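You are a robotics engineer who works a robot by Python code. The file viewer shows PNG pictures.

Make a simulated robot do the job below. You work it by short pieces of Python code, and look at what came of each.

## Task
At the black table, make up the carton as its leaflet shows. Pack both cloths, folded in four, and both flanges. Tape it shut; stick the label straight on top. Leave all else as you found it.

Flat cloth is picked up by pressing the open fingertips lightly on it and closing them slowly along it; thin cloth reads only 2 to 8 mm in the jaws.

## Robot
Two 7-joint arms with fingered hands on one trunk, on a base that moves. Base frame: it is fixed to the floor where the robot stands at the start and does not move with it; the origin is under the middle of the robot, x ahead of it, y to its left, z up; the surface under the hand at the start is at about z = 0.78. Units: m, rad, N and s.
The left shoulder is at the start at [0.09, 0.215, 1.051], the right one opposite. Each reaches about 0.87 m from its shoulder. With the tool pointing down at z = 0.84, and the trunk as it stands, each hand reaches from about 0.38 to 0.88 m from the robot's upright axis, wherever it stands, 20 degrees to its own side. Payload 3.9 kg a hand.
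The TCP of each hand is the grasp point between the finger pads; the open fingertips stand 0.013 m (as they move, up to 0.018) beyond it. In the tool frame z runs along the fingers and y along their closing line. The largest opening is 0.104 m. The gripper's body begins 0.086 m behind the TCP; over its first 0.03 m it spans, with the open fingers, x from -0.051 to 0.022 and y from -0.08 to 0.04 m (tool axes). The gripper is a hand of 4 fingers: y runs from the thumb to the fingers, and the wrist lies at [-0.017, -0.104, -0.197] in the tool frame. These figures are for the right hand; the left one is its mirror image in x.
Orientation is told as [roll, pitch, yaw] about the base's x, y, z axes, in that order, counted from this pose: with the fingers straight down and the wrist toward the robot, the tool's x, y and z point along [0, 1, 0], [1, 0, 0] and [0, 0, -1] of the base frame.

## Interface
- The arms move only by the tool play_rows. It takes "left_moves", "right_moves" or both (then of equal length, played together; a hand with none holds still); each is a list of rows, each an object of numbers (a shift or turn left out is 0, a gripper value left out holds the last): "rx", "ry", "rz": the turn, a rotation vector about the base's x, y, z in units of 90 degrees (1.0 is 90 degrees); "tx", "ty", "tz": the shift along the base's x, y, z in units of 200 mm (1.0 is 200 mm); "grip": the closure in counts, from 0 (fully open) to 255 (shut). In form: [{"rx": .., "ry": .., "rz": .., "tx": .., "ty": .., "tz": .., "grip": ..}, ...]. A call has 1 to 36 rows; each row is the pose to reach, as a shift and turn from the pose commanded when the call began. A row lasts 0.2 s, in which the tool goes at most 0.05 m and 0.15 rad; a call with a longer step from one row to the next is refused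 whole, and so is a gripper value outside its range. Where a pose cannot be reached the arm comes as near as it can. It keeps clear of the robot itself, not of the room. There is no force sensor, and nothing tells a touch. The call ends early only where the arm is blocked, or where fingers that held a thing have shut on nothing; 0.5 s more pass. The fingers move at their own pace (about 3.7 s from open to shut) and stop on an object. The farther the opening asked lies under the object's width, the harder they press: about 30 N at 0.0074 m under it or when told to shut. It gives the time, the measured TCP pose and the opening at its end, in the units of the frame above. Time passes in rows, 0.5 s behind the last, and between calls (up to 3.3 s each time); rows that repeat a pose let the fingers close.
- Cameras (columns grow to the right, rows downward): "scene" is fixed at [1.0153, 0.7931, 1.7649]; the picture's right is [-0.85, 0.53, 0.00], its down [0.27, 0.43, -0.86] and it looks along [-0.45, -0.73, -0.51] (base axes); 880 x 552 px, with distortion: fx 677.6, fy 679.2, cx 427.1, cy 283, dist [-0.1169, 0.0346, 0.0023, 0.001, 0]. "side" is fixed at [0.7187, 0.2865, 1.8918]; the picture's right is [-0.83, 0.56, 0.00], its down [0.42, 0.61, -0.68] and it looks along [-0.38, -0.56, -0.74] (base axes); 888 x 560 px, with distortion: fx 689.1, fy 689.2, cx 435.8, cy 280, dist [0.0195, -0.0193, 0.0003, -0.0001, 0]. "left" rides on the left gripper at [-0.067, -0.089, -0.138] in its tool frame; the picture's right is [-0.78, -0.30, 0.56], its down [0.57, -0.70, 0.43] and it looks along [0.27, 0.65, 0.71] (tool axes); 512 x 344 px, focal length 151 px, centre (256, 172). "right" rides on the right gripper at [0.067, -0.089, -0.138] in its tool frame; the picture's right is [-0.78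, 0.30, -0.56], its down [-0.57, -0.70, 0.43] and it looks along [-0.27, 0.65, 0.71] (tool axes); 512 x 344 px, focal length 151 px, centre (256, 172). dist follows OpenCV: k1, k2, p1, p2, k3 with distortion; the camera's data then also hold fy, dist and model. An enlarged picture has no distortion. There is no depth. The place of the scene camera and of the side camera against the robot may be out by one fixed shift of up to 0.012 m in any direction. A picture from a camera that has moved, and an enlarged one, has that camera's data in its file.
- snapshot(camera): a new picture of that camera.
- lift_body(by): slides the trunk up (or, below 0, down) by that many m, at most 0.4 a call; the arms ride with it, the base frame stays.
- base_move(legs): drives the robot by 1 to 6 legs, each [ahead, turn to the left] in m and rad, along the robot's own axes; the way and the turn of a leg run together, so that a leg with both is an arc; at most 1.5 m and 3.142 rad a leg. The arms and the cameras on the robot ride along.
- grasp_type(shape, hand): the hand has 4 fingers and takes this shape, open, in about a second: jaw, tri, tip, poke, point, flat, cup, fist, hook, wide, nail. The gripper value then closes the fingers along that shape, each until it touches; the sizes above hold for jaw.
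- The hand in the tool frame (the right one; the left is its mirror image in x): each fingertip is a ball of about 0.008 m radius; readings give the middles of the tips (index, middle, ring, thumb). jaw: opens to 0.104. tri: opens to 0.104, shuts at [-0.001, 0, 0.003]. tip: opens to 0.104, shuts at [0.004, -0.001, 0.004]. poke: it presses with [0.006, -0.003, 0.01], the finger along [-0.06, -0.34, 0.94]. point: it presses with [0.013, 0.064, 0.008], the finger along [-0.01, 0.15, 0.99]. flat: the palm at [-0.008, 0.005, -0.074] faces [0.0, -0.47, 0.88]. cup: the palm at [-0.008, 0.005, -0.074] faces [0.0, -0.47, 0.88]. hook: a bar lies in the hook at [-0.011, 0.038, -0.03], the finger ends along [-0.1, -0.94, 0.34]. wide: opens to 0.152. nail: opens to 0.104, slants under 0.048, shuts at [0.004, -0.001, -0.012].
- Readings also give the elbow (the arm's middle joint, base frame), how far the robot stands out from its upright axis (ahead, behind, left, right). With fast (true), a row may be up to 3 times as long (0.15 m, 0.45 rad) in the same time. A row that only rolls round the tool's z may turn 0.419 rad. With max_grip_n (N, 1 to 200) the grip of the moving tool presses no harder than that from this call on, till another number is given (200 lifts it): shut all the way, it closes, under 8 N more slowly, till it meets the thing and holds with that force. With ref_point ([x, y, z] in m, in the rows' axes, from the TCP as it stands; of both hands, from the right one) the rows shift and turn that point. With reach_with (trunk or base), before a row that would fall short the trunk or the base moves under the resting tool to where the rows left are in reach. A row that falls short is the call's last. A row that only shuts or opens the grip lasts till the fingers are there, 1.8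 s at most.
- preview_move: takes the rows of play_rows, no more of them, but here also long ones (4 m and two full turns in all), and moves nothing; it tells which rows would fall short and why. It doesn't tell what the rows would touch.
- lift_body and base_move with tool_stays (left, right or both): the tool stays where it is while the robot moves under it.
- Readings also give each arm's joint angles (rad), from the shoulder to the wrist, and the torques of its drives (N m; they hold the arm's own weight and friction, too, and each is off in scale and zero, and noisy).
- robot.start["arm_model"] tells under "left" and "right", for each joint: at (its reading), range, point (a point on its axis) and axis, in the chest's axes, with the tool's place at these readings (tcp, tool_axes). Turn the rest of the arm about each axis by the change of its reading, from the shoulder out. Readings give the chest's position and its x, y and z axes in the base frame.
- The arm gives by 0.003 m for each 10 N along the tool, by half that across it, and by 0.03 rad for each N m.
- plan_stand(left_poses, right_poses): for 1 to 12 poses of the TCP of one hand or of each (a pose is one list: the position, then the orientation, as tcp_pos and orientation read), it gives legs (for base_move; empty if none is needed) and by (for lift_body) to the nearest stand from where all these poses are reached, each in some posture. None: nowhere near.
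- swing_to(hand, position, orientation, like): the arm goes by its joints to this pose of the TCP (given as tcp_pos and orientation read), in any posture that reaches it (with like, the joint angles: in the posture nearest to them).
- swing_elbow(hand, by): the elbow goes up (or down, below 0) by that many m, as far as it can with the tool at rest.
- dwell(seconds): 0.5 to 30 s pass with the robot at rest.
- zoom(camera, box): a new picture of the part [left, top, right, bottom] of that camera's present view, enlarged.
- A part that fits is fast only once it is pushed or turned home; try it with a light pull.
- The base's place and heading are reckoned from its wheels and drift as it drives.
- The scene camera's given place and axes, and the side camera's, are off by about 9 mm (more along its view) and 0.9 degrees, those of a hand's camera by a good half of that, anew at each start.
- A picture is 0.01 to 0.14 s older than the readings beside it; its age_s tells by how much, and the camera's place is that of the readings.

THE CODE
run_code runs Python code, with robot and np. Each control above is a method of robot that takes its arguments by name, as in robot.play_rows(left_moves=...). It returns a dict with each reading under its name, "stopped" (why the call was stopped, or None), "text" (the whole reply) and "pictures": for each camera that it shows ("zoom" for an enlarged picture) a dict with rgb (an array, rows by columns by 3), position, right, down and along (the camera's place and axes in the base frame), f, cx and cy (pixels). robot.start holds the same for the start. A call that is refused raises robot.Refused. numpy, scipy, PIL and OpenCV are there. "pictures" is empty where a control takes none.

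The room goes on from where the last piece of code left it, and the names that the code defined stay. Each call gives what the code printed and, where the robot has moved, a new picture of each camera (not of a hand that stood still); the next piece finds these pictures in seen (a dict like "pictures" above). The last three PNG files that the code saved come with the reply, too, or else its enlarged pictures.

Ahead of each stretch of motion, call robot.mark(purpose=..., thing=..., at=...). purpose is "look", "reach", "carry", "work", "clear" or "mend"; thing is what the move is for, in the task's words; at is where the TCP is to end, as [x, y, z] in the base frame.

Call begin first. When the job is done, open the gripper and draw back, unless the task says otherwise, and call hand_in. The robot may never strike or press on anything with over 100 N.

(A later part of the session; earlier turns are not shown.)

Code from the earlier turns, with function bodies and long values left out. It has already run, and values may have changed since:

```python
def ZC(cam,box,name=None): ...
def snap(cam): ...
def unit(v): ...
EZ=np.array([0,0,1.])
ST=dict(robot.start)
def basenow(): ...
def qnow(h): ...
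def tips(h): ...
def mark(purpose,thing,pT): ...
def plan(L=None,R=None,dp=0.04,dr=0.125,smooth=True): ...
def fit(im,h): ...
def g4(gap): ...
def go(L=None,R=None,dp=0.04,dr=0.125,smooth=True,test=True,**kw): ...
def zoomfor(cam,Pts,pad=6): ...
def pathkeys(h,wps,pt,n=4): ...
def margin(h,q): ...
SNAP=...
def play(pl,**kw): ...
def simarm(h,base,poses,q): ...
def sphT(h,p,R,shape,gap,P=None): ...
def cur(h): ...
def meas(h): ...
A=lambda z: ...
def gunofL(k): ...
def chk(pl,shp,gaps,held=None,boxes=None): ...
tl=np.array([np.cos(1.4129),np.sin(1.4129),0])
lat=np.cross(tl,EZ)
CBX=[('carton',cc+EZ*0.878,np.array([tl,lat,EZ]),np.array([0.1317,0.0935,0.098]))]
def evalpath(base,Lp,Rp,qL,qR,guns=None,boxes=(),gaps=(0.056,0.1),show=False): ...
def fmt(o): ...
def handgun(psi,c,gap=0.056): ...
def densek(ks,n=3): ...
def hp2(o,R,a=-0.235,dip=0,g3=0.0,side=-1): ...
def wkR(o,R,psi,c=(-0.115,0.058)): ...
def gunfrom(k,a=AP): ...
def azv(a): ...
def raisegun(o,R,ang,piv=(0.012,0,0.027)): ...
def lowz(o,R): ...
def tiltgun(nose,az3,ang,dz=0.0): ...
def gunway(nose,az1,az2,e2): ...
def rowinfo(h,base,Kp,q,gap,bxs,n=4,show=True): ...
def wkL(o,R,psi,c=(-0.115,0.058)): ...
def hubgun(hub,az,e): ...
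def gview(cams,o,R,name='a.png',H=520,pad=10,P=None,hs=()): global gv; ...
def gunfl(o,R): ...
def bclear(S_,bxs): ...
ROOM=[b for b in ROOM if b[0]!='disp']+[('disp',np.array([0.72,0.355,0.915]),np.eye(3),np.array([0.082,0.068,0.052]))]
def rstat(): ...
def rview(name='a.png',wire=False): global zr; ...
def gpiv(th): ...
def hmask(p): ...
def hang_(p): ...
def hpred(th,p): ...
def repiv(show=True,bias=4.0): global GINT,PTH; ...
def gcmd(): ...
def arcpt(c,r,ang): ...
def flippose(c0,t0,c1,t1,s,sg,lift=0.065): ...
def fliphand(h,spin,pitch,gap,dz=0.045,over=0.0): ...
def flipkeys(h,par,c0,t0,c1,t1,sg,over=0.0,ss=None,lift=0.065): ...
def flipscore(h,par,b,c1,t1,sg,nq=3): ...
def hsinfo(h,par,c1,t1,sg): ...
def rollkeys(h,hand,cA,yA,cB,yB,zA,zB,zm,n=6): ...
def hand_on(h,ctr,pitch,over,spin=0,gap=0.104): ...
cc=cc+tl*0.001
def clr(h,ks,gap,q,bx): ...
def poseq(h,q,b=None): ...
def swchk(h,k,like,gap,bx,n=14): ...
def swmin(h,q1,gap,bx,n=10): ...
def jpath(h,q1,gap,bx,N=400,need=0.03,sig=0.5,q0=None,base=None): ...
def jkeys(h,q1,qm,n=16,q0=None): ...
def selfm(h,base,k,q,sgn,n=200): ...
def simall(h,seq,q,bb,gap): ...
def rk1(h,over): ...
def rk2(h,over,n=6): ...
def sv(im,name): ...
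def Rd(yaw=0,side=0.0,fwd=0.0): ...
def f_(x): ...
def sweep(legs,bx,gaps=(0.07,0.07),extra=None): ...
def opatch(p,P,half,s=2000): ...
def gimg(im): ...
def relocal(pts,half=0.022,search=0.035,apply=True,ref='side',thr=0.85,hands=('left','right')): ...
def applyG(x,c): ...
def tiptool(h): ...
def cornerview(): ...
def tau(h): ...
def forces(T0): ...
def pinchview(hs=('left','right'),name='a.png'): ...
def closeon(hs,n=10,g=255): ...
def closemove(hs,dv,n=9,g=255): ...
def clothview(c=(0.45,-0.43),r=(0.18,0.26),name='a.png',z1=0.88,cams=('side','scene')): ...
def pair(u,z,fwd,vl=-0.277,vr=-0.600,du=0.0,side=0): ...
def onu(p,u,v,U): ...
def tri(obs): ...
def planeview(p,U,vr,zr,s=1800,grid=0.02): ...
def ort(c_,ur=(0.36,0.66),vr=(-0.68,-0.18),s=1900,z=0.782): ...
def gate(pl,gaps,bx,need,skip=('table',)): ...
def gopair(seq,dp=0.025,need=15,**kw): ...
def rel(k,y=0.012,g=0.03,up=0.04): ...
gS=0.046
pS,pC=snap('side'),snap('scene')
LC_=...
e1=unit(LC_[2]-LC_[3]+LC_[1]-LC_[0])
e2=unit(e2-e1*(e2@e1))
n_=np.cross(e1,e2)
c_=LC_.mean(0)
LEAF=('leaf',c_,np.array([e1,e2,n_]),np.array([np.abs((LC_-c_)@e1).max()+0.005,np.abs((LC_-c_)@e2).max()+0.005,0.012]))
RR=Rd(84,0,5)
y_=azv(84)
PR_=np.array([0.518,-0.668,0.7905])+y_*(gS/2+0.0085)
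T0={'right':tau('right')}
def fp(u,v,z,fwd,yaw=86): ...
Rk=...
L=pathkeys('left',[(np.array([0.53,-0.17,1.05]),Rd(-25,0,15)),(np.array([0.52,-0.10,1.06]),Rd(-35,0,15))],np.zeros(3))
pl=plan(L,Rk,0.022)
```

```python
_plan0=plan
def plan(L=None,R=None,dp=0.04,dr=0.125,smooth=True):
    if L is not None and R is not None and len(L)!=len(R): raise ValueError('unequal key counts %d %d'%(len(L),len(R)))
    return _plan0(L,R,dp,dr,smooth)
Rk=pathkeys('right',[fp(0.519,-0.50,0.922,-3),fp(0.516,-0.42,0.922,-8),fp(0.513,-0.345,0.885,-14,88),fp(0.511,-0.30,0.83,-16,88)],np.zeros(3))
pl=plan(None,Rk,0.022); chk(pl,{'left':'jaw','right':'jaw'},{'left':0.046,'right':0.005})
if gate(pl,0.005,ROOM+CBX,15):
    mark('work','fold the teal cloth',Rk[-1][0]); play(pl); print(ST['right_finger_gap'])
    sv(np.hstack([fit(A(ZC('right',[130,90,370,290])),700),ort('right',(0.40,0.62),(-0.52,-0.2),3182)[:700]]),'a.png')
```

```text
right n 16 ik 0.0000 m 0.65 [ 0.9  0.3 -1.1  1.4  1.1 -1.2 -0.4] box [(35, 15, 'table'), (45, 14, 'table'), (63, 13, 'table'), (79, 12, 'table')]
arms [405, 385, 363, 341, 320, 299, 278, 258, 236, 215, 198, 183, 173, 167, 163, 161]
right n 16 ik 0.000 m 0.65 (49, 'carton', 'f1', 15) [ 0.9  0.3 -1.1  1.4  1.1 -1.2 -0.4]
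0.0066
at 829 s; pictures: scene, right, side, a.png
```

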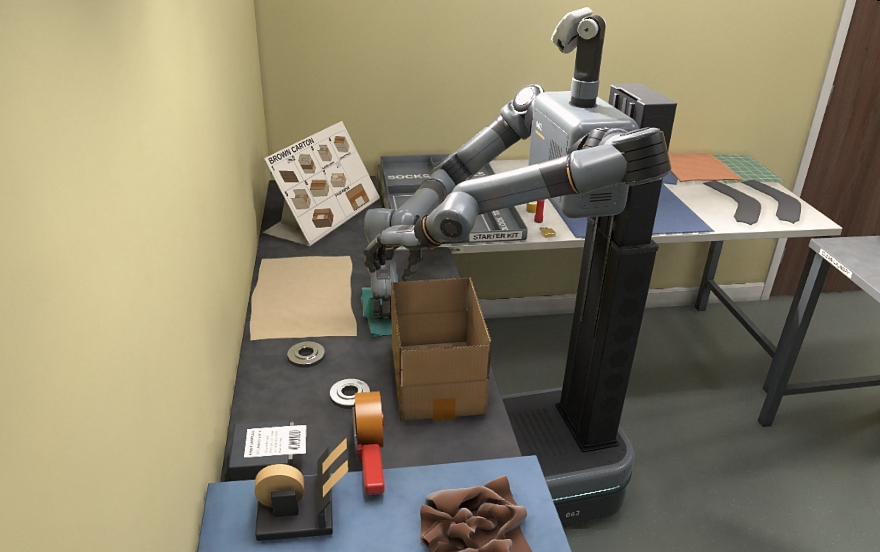

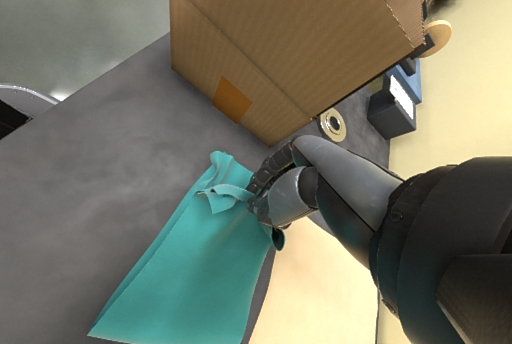

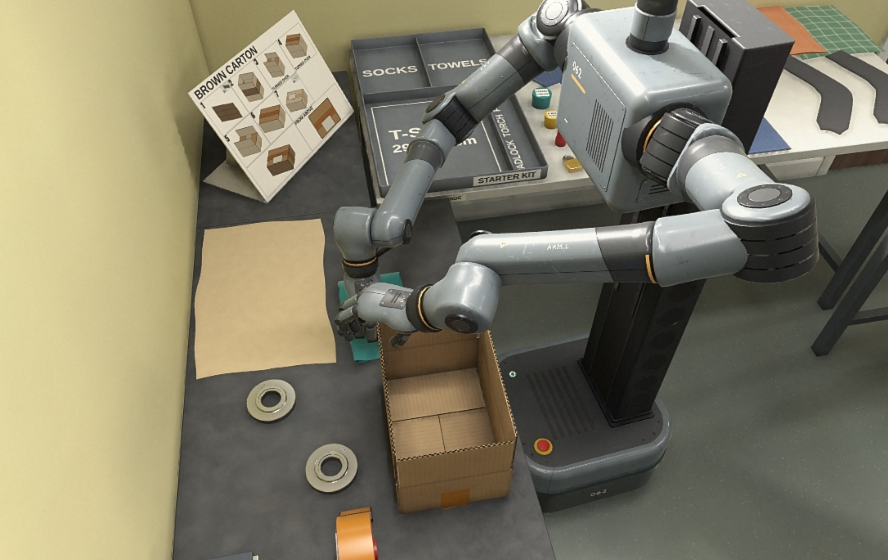

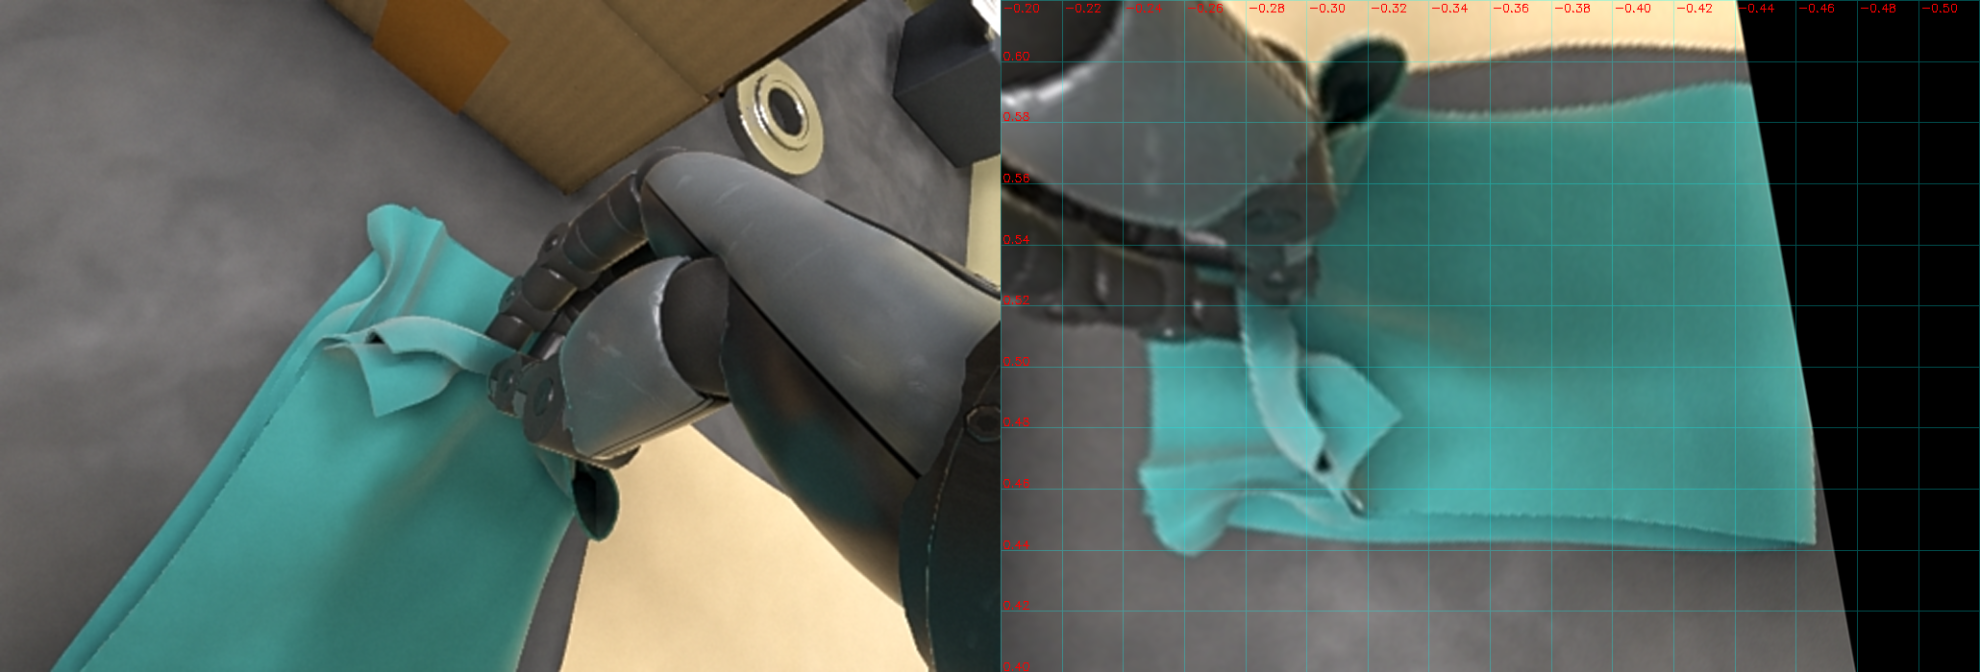

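```python
g_=g4(0.03)
Rk=[fp(0.511,-0.291,0.813,-10,88)+(255,),fp(0.511,-0.285,0.811,-3,88)+(230,),fp(0.511,-0.278,0.811,3,88)+(205,),fp(0.511,-0.272,0.811,8,88)+(g_,),fp(0.511,-0.258,0.812,14,88)+(g_,),fp(0.511,-0.246,0.818,17,88)+(g_,),fp(0.511,-0.255,0.86,15,88)+(g_,),fp(0.50,-0.30,0.90,12,85)+(g_,)]
pl=plan(None,Rk,0.009,0.06)
if gate(pl,0.03,ROOM+CBX,8):
    mark('clear','teal cloth',Rk[-1][0]); play(pl); print(ST['right_finger_gap'])
    sv(np.hstack([fit(A(ZC('right',[130,90,370,290])),700),ort('right',(0.40,0.62),(-0.52,-0.2),3182)[:700]]),'a.png')
```

```text
right n 24 ik 0.000 m 0.66 (16, 'carton', 'f1', 11) [ 0.6  0.5 -0.8  1.7  1.2 -1.  -0.5]
0.0283
at 834 s; pictures: scene, right, side, a.png
```

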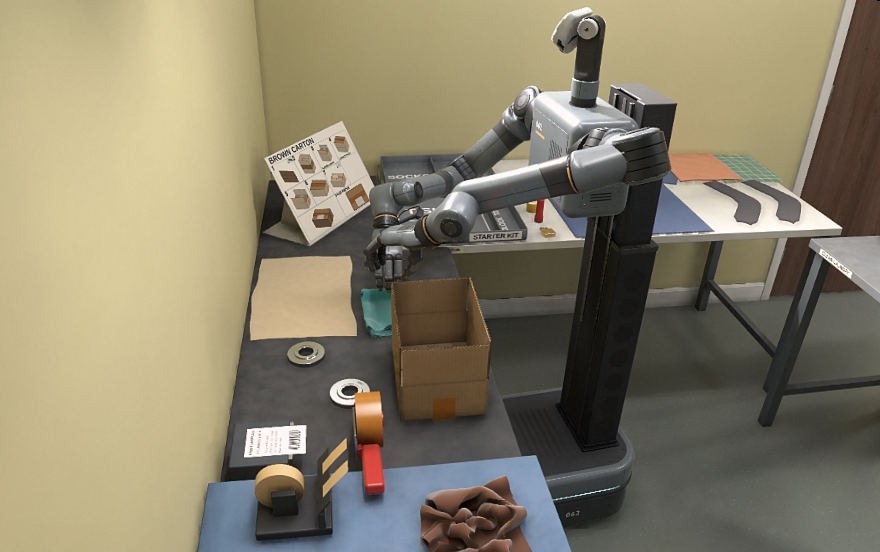

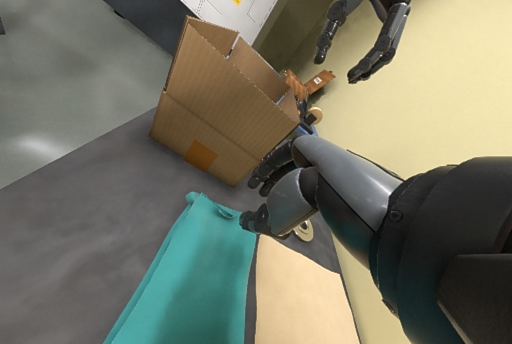

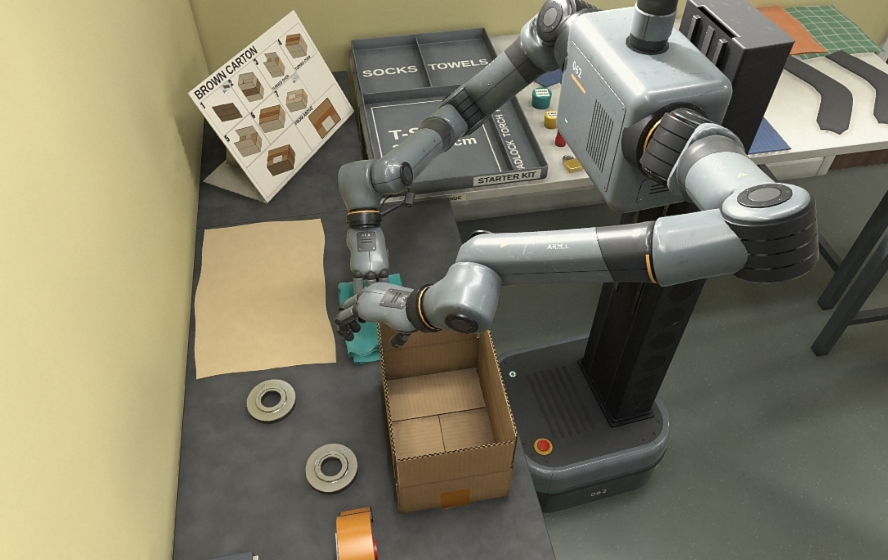

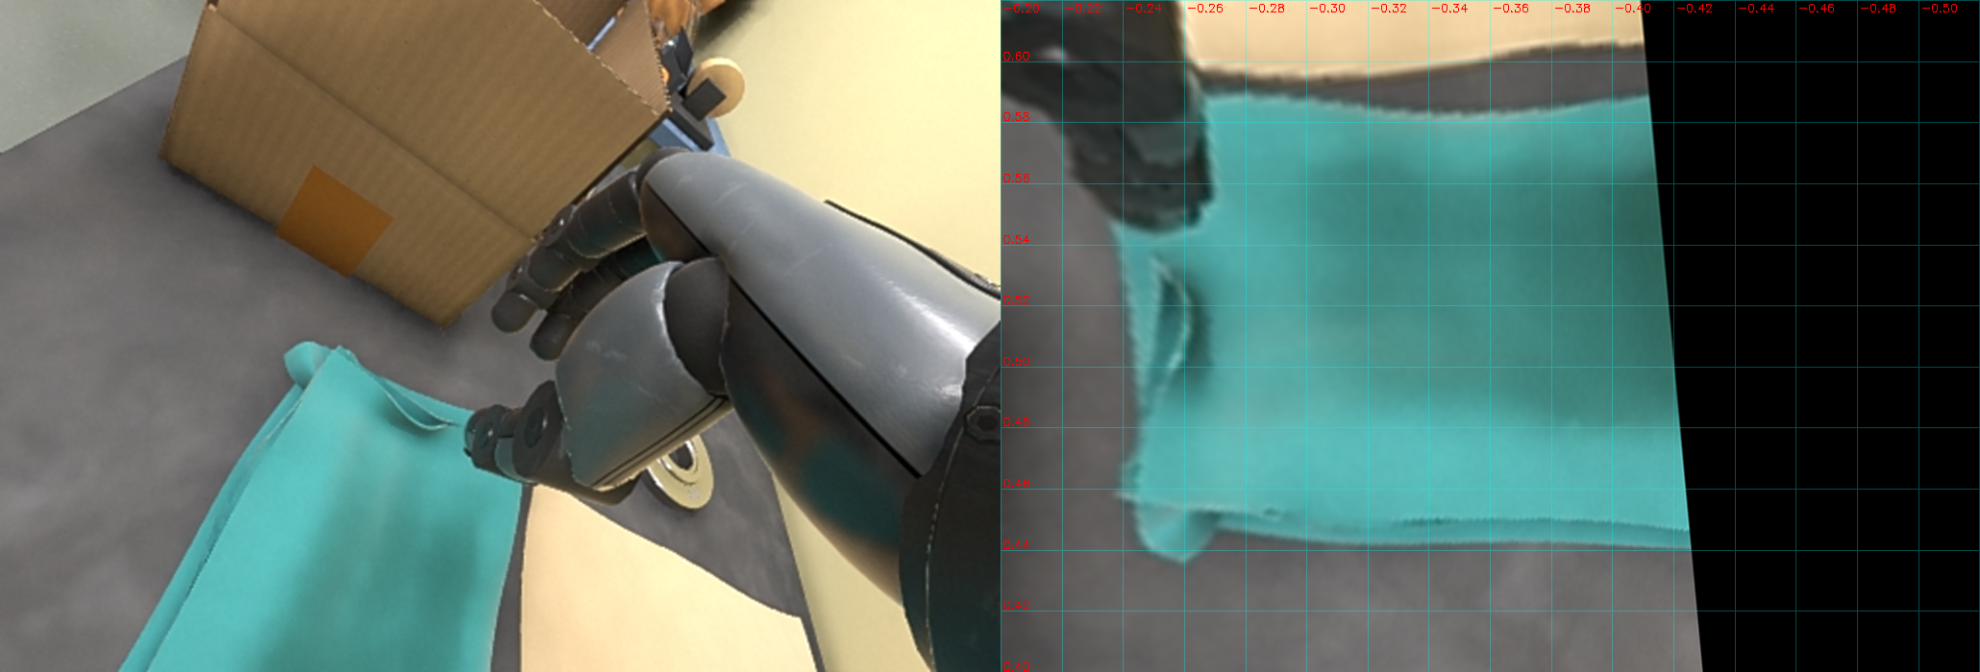

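```python
def openbox(cc,tl,z1=0.975):
    la=np.cross(tl,EZ); M=np.array([tl,la,EZ]); zc=EZ*(0.78+z1)/2; hz_=(z1-0.78)/2
    return [('wallL',cc+tl*0.1305+zc,M,np.array([0.003,0.0935,hz_])),('wallR',cc-tl*0.1305+zc,M,np.array([0.003,0.0935,hz_])),('wallF',cc+la*0.092+zc,M,np.array([0.1317,0.003,hz_])),('wallN',cc-la*0.092+zc,M,np.array([0.1317,0.003,hz_]))]
OB=openbox(cc,tl); yc=np.degrees(np.arctan2(tl[1],tl[0]))-180
def lay(al,z,fwd,la=0.002,dy=0): return (cc+tl*al+lat*la+EZ*z,Rd(yc+dy,0,fwd))
kPick=(np.array([0.51,-0.434,0.795]),Rd(-90,0,-4))
k=cur('left')
appr=pathkeys('left',[(np.array([0.52,-0.25,1.04]),Rd(-60,0,5)),(np.array([0.515,-0.41,0.94]),Rd(-85,0,-2)),(kPick[0]+EZ*0.03,kPick[1])],np.zeros(3))
rs=clr('left',appr+[kPick],0.05,qnow('left'),ROOM+CBX); q=rs[-1][0]; print(np.round(rs[-1][3][3],2))
for fw in (-5,-15):
  for la in (0.002,0.012):
    seq=densek([kPick,(np.array([0.51,-0.36,0.92]),Rd(-90,0,-4)),(np.array([0.50,-0.27,1.05]),Rd(-90,0,0)),(np.array([0.47,-0.22,1.175]),Rd(-90,0,10)),lay(0.0,1.175,10,la),lay(0.10,1.10,5,la),lay(0.10,0.975,0,la),lay(0.02,0.89,fw/2,la),lay(-0.06,0.825,fw,la)],3)
    rs=clr('left',seq,0.02,q,OB); print([round(margin('left',r[0]),2) for r in rs[::3]],np.round(rs[-1][3][3],2))
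```

```text
left ik 0.000 m 0.38 [(1, 'table', 'f1', 12), (58, 'carton', 'th', 2), (200, 'white', 'f0', 12)] [ 2.   1.6 -2.1  2.1  2.  -0.3 -0.3] [ 1.2  0.5 -1.6  1.3  1.8 -0.7 -0.7]
[ 0.32 -0.11  1.16]
left ik 0.000 m 0.28 [(1, 'wallL', 'th', 18), (4, 'wallN', 'cam', 24), (8, 'wallR', 'f1', 24)] [ 1.2  0.5 -1.6  1.3  1.7 -0.7 -0.7] [ 0.6  1.2 -1.   1.8  1.8 -1.  -1.2]
[np.float64(0.85), np.float64(0.81), np.float64(0.66), np.float64(0.46), np.float64(0.28), np.float64(0.36), np.float64(0.58), np.float64(0.78), np.float64(0.69)] [0.14 0.09 1.17]
left ik 0.000 m 0.30 [(1, 'wallL', 'th', 18), (8, 'wallR', 'f1', 24), (14, 'wallN', 'cam', 24)] [ 1.2  0.5 -1.6  1.3  1.7 -0.7 -0.7] [ 0.6  1.2 -1.   1.8  1.8 -1.  -1.2]
[np.float64(0.85), np.float64(0.81), np.float64(0.66), np.float64(0.46), np.float64(0.3), np.float64(0.34), np.float64(0.56), np.float64(0.81), np.float64(0.73)] [0.15 0.08 1.16]
left ik 0.000 m 0.28 [(1, 'wallL', 'th', 18), (2, 'wallR', 'f1', 24), (7, 'wallN', 'cam', 24)] [ 1.2  0.5 -1.6  1.3  1.7 -0.7 -0.7] [ 0.7  1.2 -1.1  1.9  1.6 -1.  -1. ]
[np.float64(0.85), np.float64(0.81), np.float64(0.66), np.float64(0.46), np.float64(0.28), np.float64(0.36), np.float64(0.58), np.float64(0.72), np.float64(0.61)] [0.15 0.08 1.17]
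left ik 0.000 m 0.30 [(1, 'wallL', 'th', 18), (2, 'wallR', 'f1', 24), (17, 'wallN', 'cam', 24)] [ 1.2  0.5 -1.6  1.3  1.7 -0.7 -0.7] [ 0.7  1.2 -1.1  1.9  1.6 -1.1 -1. ]
[np.float64(0.85), np.float64(0.81), np.float64(0.66), np.float64(0.46), np.float64(0.3), np.float64(0.34), np.float64(0.56), np.float64(0.76), np.float64(0.65)] [0.16 0.08 1.17]
at 834 s; pictures: none, as the robot has not moved
```

```python
Rk=pathkeys('right',[(np.array([0.51,-0.48,0.92]),Rd(60,0,10),g4(0.04)),(np.array([0.54,-0.62,0.92]),Rd(25,0,8)),(np.array([0.57,-0.66,0.90]),Rd(3,0,5))],np.zeros(3))
L=pathkeys('left',[(np.array([0.52,-0.20,1.05]),Rd(-55,0,8),g4(0.05)),(np.array([0.515,-0.37,0.96]),Rd(-82,0,-2)),(kPick[0]+EZ*0.04,kPick[1])],np.zeros(3))
pl=plan(L,Rk); chk(pl,{'left':'jaw','right':'jaw'},{'left':0.05,'right':0.04})
if gate(pl,0.05,ROOM+CBX,15):
    mark('reach','folded teal cloth',kPick[0]); play(pl)
    sv(np.hstack([fit(A(ZC('left',[150,90,390,290])),700),ort('side',(0.40,0.62),(-0.52,-0.2),3182)[:700]]),'a.png'); sv(ort('left',(0.40,0.62),(-0.52,-0.2),3182),'b.png')
```

```text
left n 15 ik 0.0001 m 0.38 [ 1.3  0.5 -1.6  1.5  1.8 -0.7 -0.6] box [(41, 14, 'table'), (59, 13, 'table'), (95, 12, 'table'), (129, 11, 'table')]
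right n 15 ik 0.0000 m 0.38 [ 0.1  0.7 -0.3  2.   0.3 -1.1  0.5] box [(107, 0, 'table'), (107, 12, 'white'), (107, 13, 'white'), (107, 14, 'table')]
arms [164, 178, 190, 198, 204, 204, 199, 191, 180, 166, 157, 153, 152, 152, 149]
left n 15 ik 0.000 m 0.38 (54, 'carton', 'th', 5) [ 1.3  0.5 -1.6  1.5  1.8 -0.7 -0.6]
right n 15 ik 0.000 m 0.38 (80, 'carton', 'f1', 0) [ 0.1  0.7 -0.3  2.   0.3 -1.1  0.5]
at 838 s; pictures: scene, right, left, side, a.png, b.png
```

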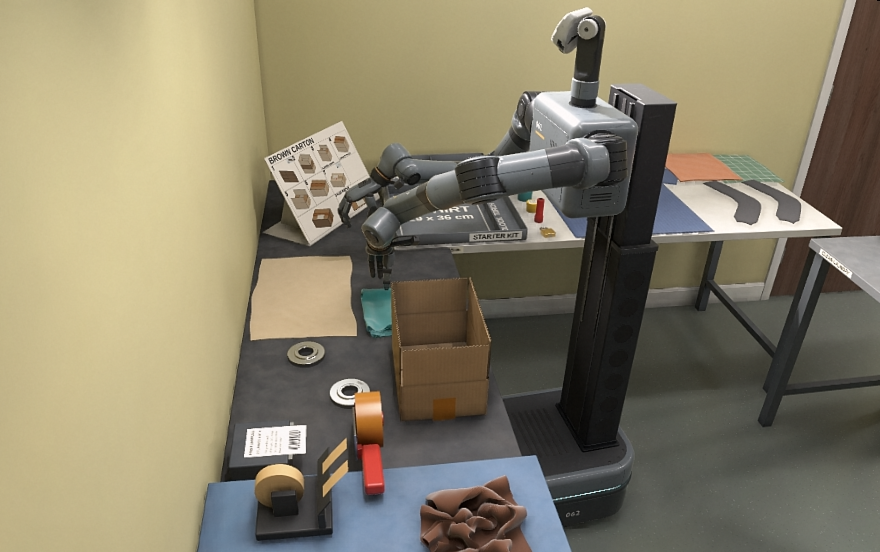

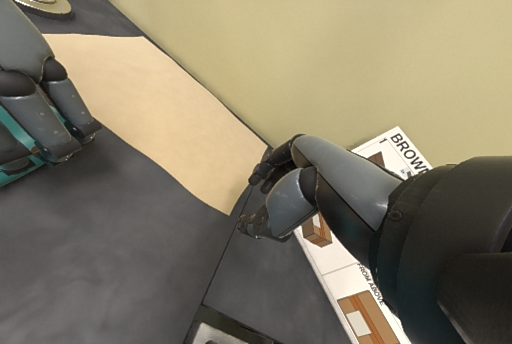

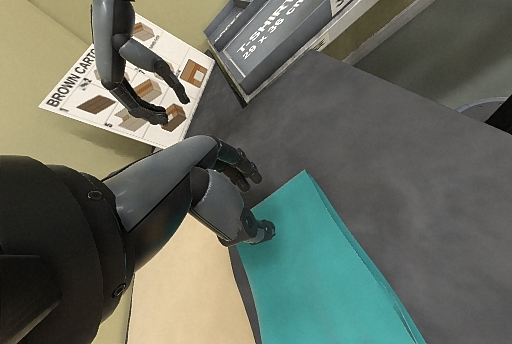

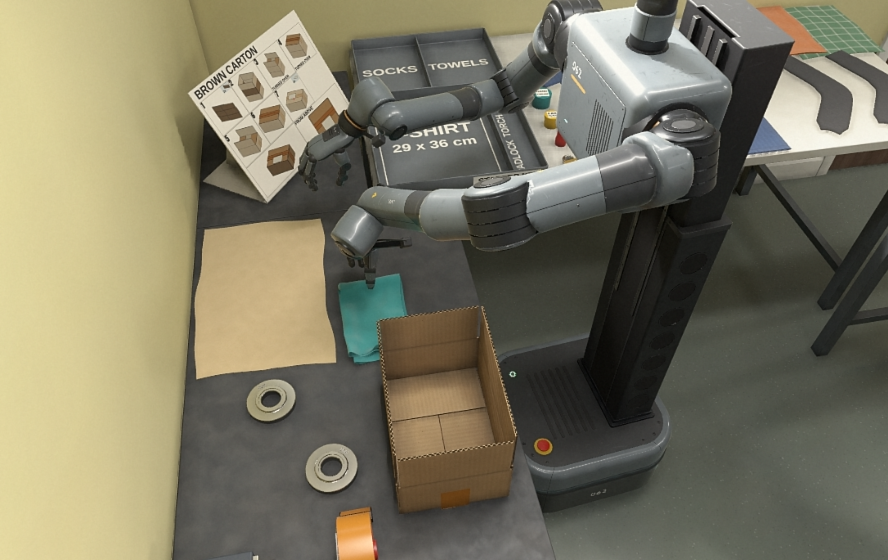

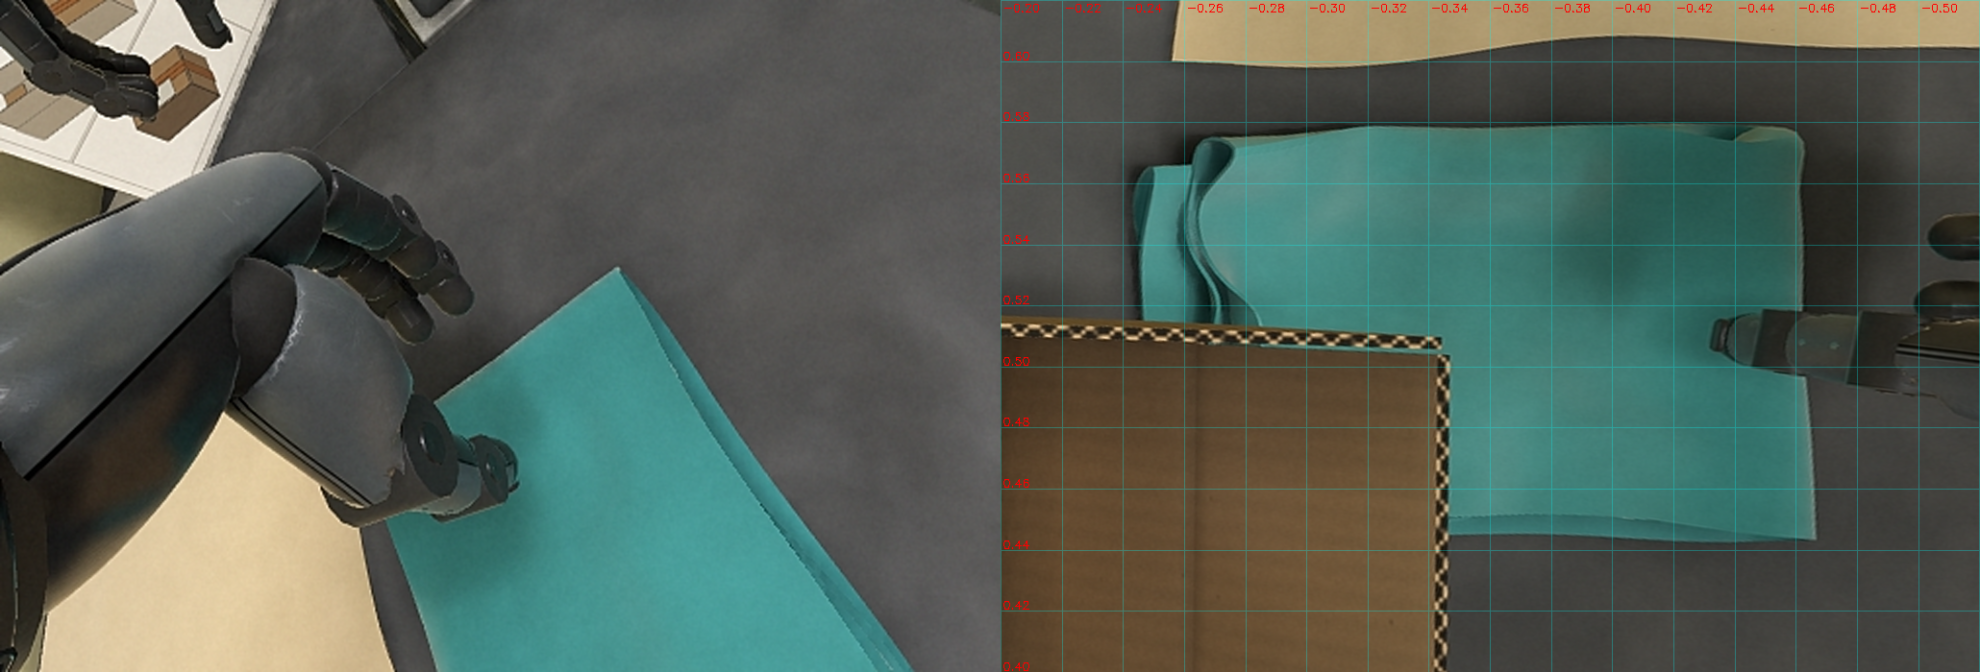

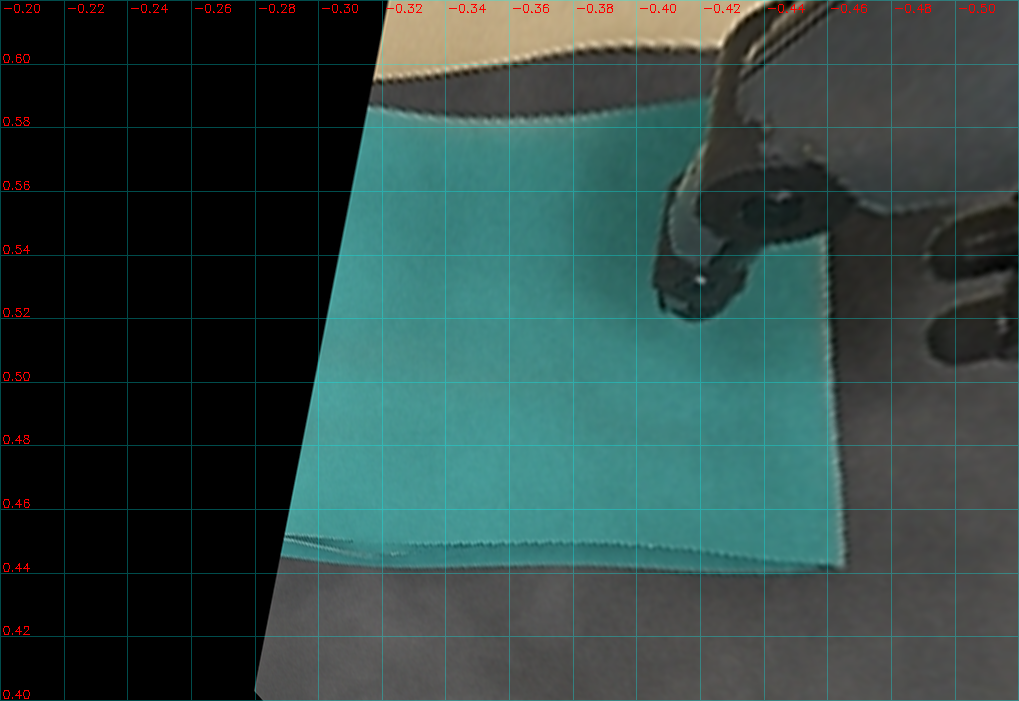

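```python
RL=Rd(-89,0,-3); PL=np.array([0.505,-0.4365,0.7925]); T0={'left':tau('left')}
go([(PL+EZ*0.012,RL),(PL,RL)],None,0.014); forces(T0); print(np.round(tips('left'),4))
mark('work','pinch the folded teal cloth',PL)
closemove(['left'],{'left':[0,0.006,0]},n=12); forces(T0); print(np.round(tips('left'),4)); pinchview(('left',))
```

```text
left F [ 0.5 -1.2 -3.2] err [ 0.5 -0.9  3. ] z 0.7954 gap 0.0490
[[ 0.4961 -0.4696  0.7901]
 [ 0.517  -0.4685  0.7893]
 [ 0.5387 -0.4699  0.7929]
 [ 0.5045 -0.4036  0.7931]]
left F [-0.1  0.5 -2.7] err [ 0.6 -0.9  2.3] z 0.7944 gap 0.0053
[[ 0.497  -0.4419  0.7894]
 [ 0.5165 -0.4408  0.791 ]
 [ 0.5357 -0.4362  0.7928]
 [ 0.5043 -0.4267  0.7943]]
at 844 s; pictures: scene, left, side, a.png
```

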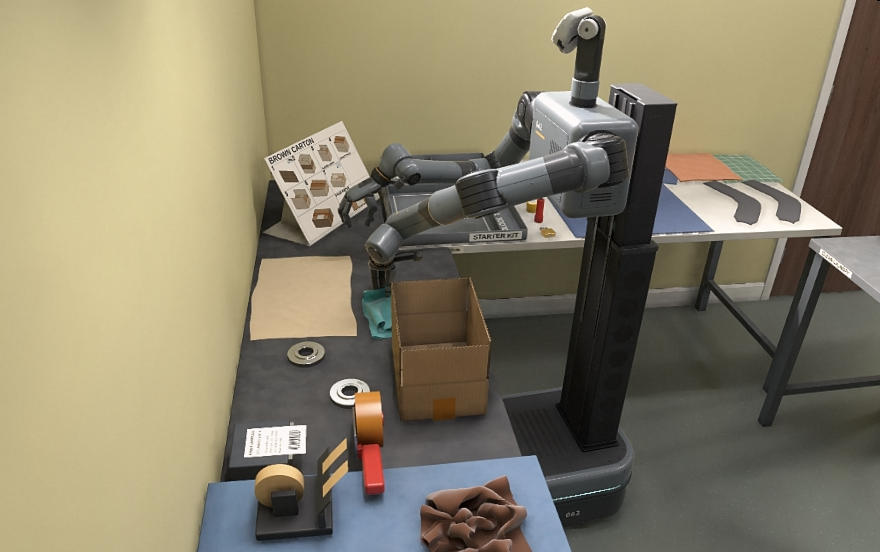

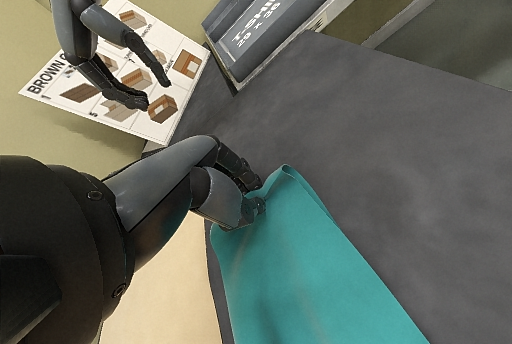

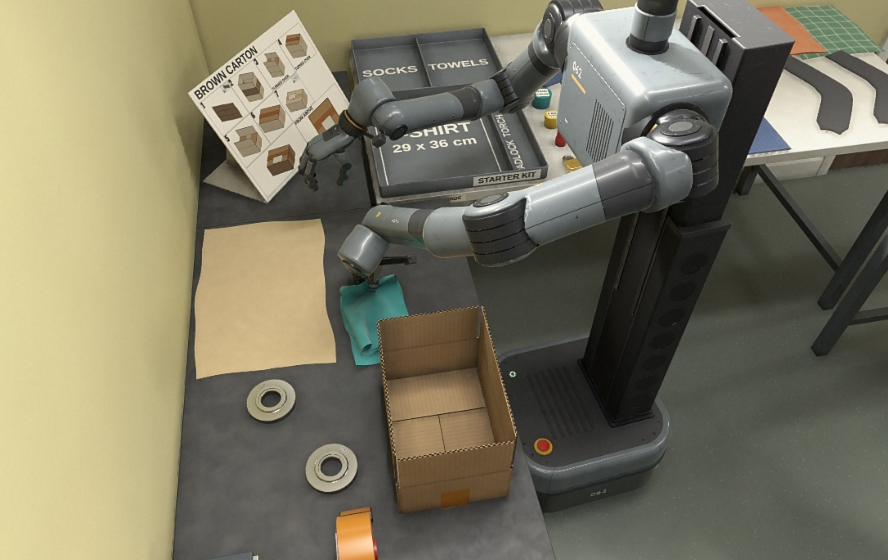

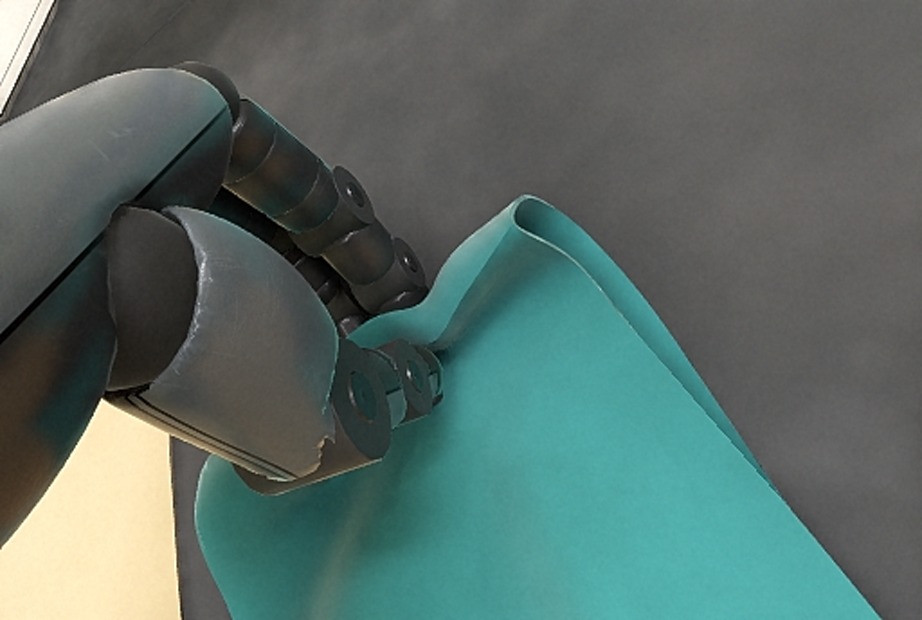

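```python
L=pathkeys('left',[(np.array([0.505,-0.415,0.835]),Rd(-89,0,-3)),(np.array([0.505,-0.36,0.92]),Rd(-90,0,-2)),(np.array([0.50,-0.30,1.02]),Rd(-90,0,0))],np.zeros(3))
pl=plan(L,None,0.022)
if gate(pl,0.005,ROOM+CBX,15):
    mark('carry','folded teal cloth',L[-1][0]); play(pl); print(ST['left_finger_gap'])
    p=meas('left')[0]; clothview((0.5,-0.3),(0.1,0.06),z1=1.05)
```

```text
left n 13 ik 0.000 m 0.66 (88, 'carton', 'th', 9) [ 1.4  1.1 -1.3  1.8  2.1 -1.  -0.8]
0.0032
at 848 s; pictures: scene, left, side, a.png
```

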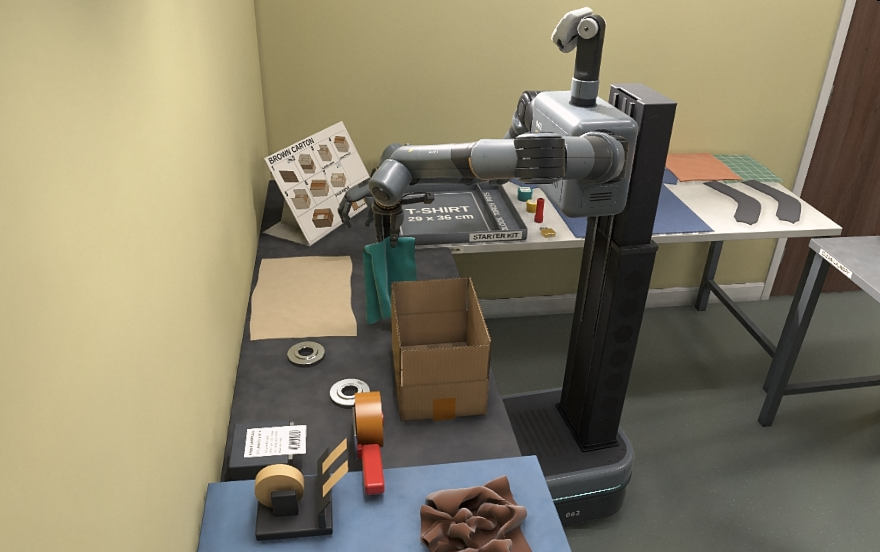

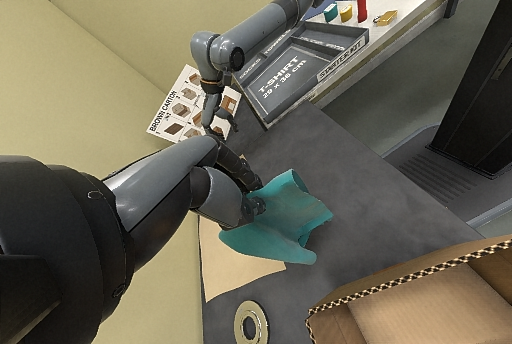

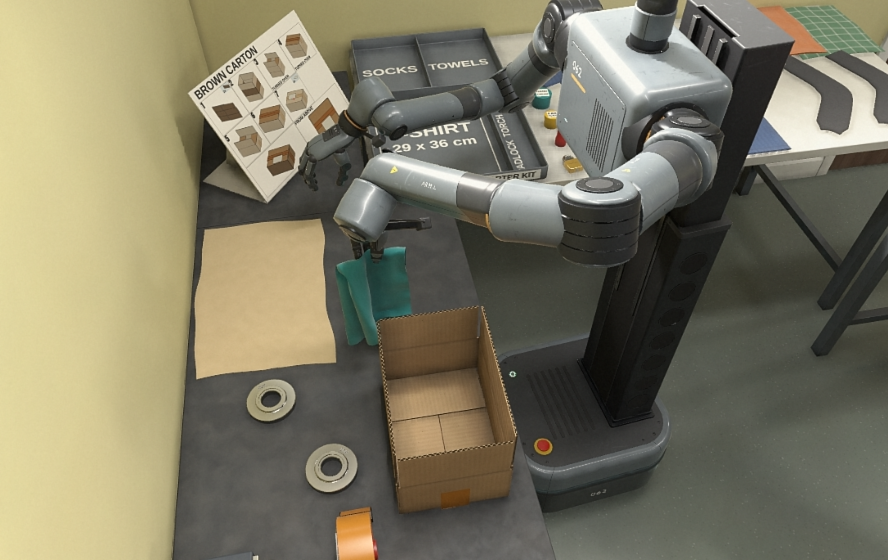

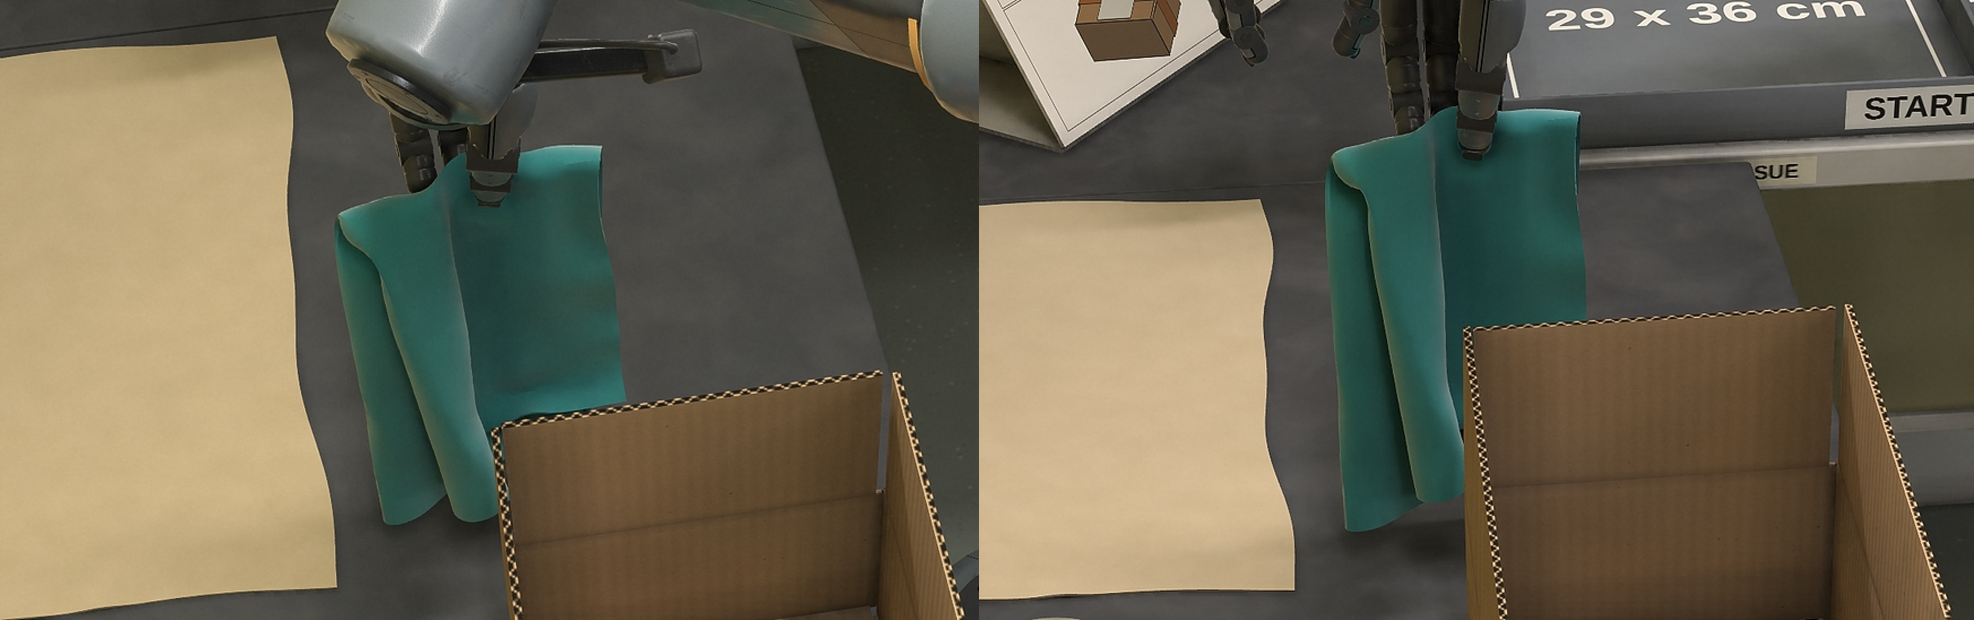

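```python
def layseq(la=0.01,fw=8,ae=-0.075,ze=0.818,zt=0.995,zc=1.195):
    return [(np.array([0.495,-0.27,zc-0.04]),Rd(-90,0,8)),lay(-0.08,zc,12,0.03),lay(0.05,zc-0.005,10,la),lay(0.088,1.11,0,la),lay(0.092,zt+0.015,-10,la)],[lay(0.075,zt-0.022,-10,la),lay(0.0,(zt+ze)/2-0.012,-3,la),lay(ae+0.008,ze+0.01,fw,la),lay(ae,ze,fw,la)]
for fw,ae in ((4,-0.07),(8,-0.075),(14,-0.08)):
    a_,b_=layseq(fw=fw,ae=ae); ks=pathkeys('left',a_+b_,np.zeros(3)); clr('left',ks,0.005,qnow('left'),OB)
    rs=simarm('left',basenow(),[k[:2] for k in ks],qnow('left')); clr('left',[lay(ae+0.012,0.822,fw,0.01)],0.025,rs[-1][0],OB)
```

```text
left ik 0.000 m 0.22 [(8, 'wallR', 'f1', 34), (11, 'wallN', 'cam', 31), (19, 'wallF', 'arm', 31)] [ 1.7  1.2 -1.6  1.8  2.4 -0.9 -0.9] [ 0.6  1.2 -1.   1.7  2.  -1.  -1.4]
left ik 0.000 m 0.84 [(11, 'wallN', 'cam', 0), (15, 'wallR', 'f1', 0), (19, 'wallF', 'arm', 0)] [ 0.6  1.2 -0.9  1.7  2.  -1.1 -1.4] [ 0.6  1.2 -0.9  1.7  2.  -1.1 -1.4]
left ik 0.000 m 0.22 [(6, 'wallR', 'f1', 34), (11, 'wallN', 'cam', 30), (19, 'wallF', 'arm', 31)] [ 1.7  1.2 -1.6  1.8  2.4 -0.9 -0.9] [ 0.6  1.2 -0.9  1.6  2.1 -1.1 -1.5]
left ik 0.000 m 0.79 [(11, 'wallN', 'cam', 0), (14, 'wallR', 'f1', 0), (19, 'wallF', 'arm', 0)] [ 0.6  1.2 -0.9  1.6  2.1 -1.1 -1.5] [ 0.6  1.2 -0.9  1.6  2.1 -1.1 -1.5]
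left ik 0.000 m 0.22 [(6, 'wallR', 'f1', 34), (11, 'wallL', 'arm', 31), (11, 'wallN', 'cam', 30)] [ 1.7  1.2 -1.6  1.8  2.4 -0.9 -0.9] [ 0.5  1.1 -0.8  1.6  2.1 -1.1 -1.6]
left ik 0.000 m 0.72 [(5, 'wallL', 'arm', 0), (11, 'wallN', 'cam', 0), (14, 'wallR', 'f1', 0)] [ 0.5  1.1 -0.8  1.6  2.1 -1.2 -1.6] [ 0.5  1.1 -0.8  1.6  2.1 -1.2 -1.6]
at 848 s; pictures: none, as the robot has not moved
```

```python
a_,b_=layseq(fw=6,ae=-0.072)
pl=plan(pathkeys('left',a_,np.zeros(3)),None,0.03)
def boxview(name='a.png',h='left'):
    P=np.array([cc+tl*a+lat*b+EZ*z for a in(-.135,.135) for b in(-.1,.1) for z in (0.78,0.98)])
    sv(np.hstack([fit(A(zoomfor('side',P,pad=2)),640),fit(A(snap(h)),640)]),name)
if gate(pl,0.005,ROOM+OB,8):
    mark('carry','folded teal cloth into the carton',b_[-1][0]); play(pl); print(ST['left_finger_gap'],basenow()[3]); boxview()
```

```text
left n 22 ik 0.000 m 0.25 (34, 'wallL', 'th', 21) [ 0.9  1.6 -1.   1.7  2.2 -1.4 -1.4]
0.0028 1.2390999999999999
at 855 s; pictures: scene, left, side, a.png
```

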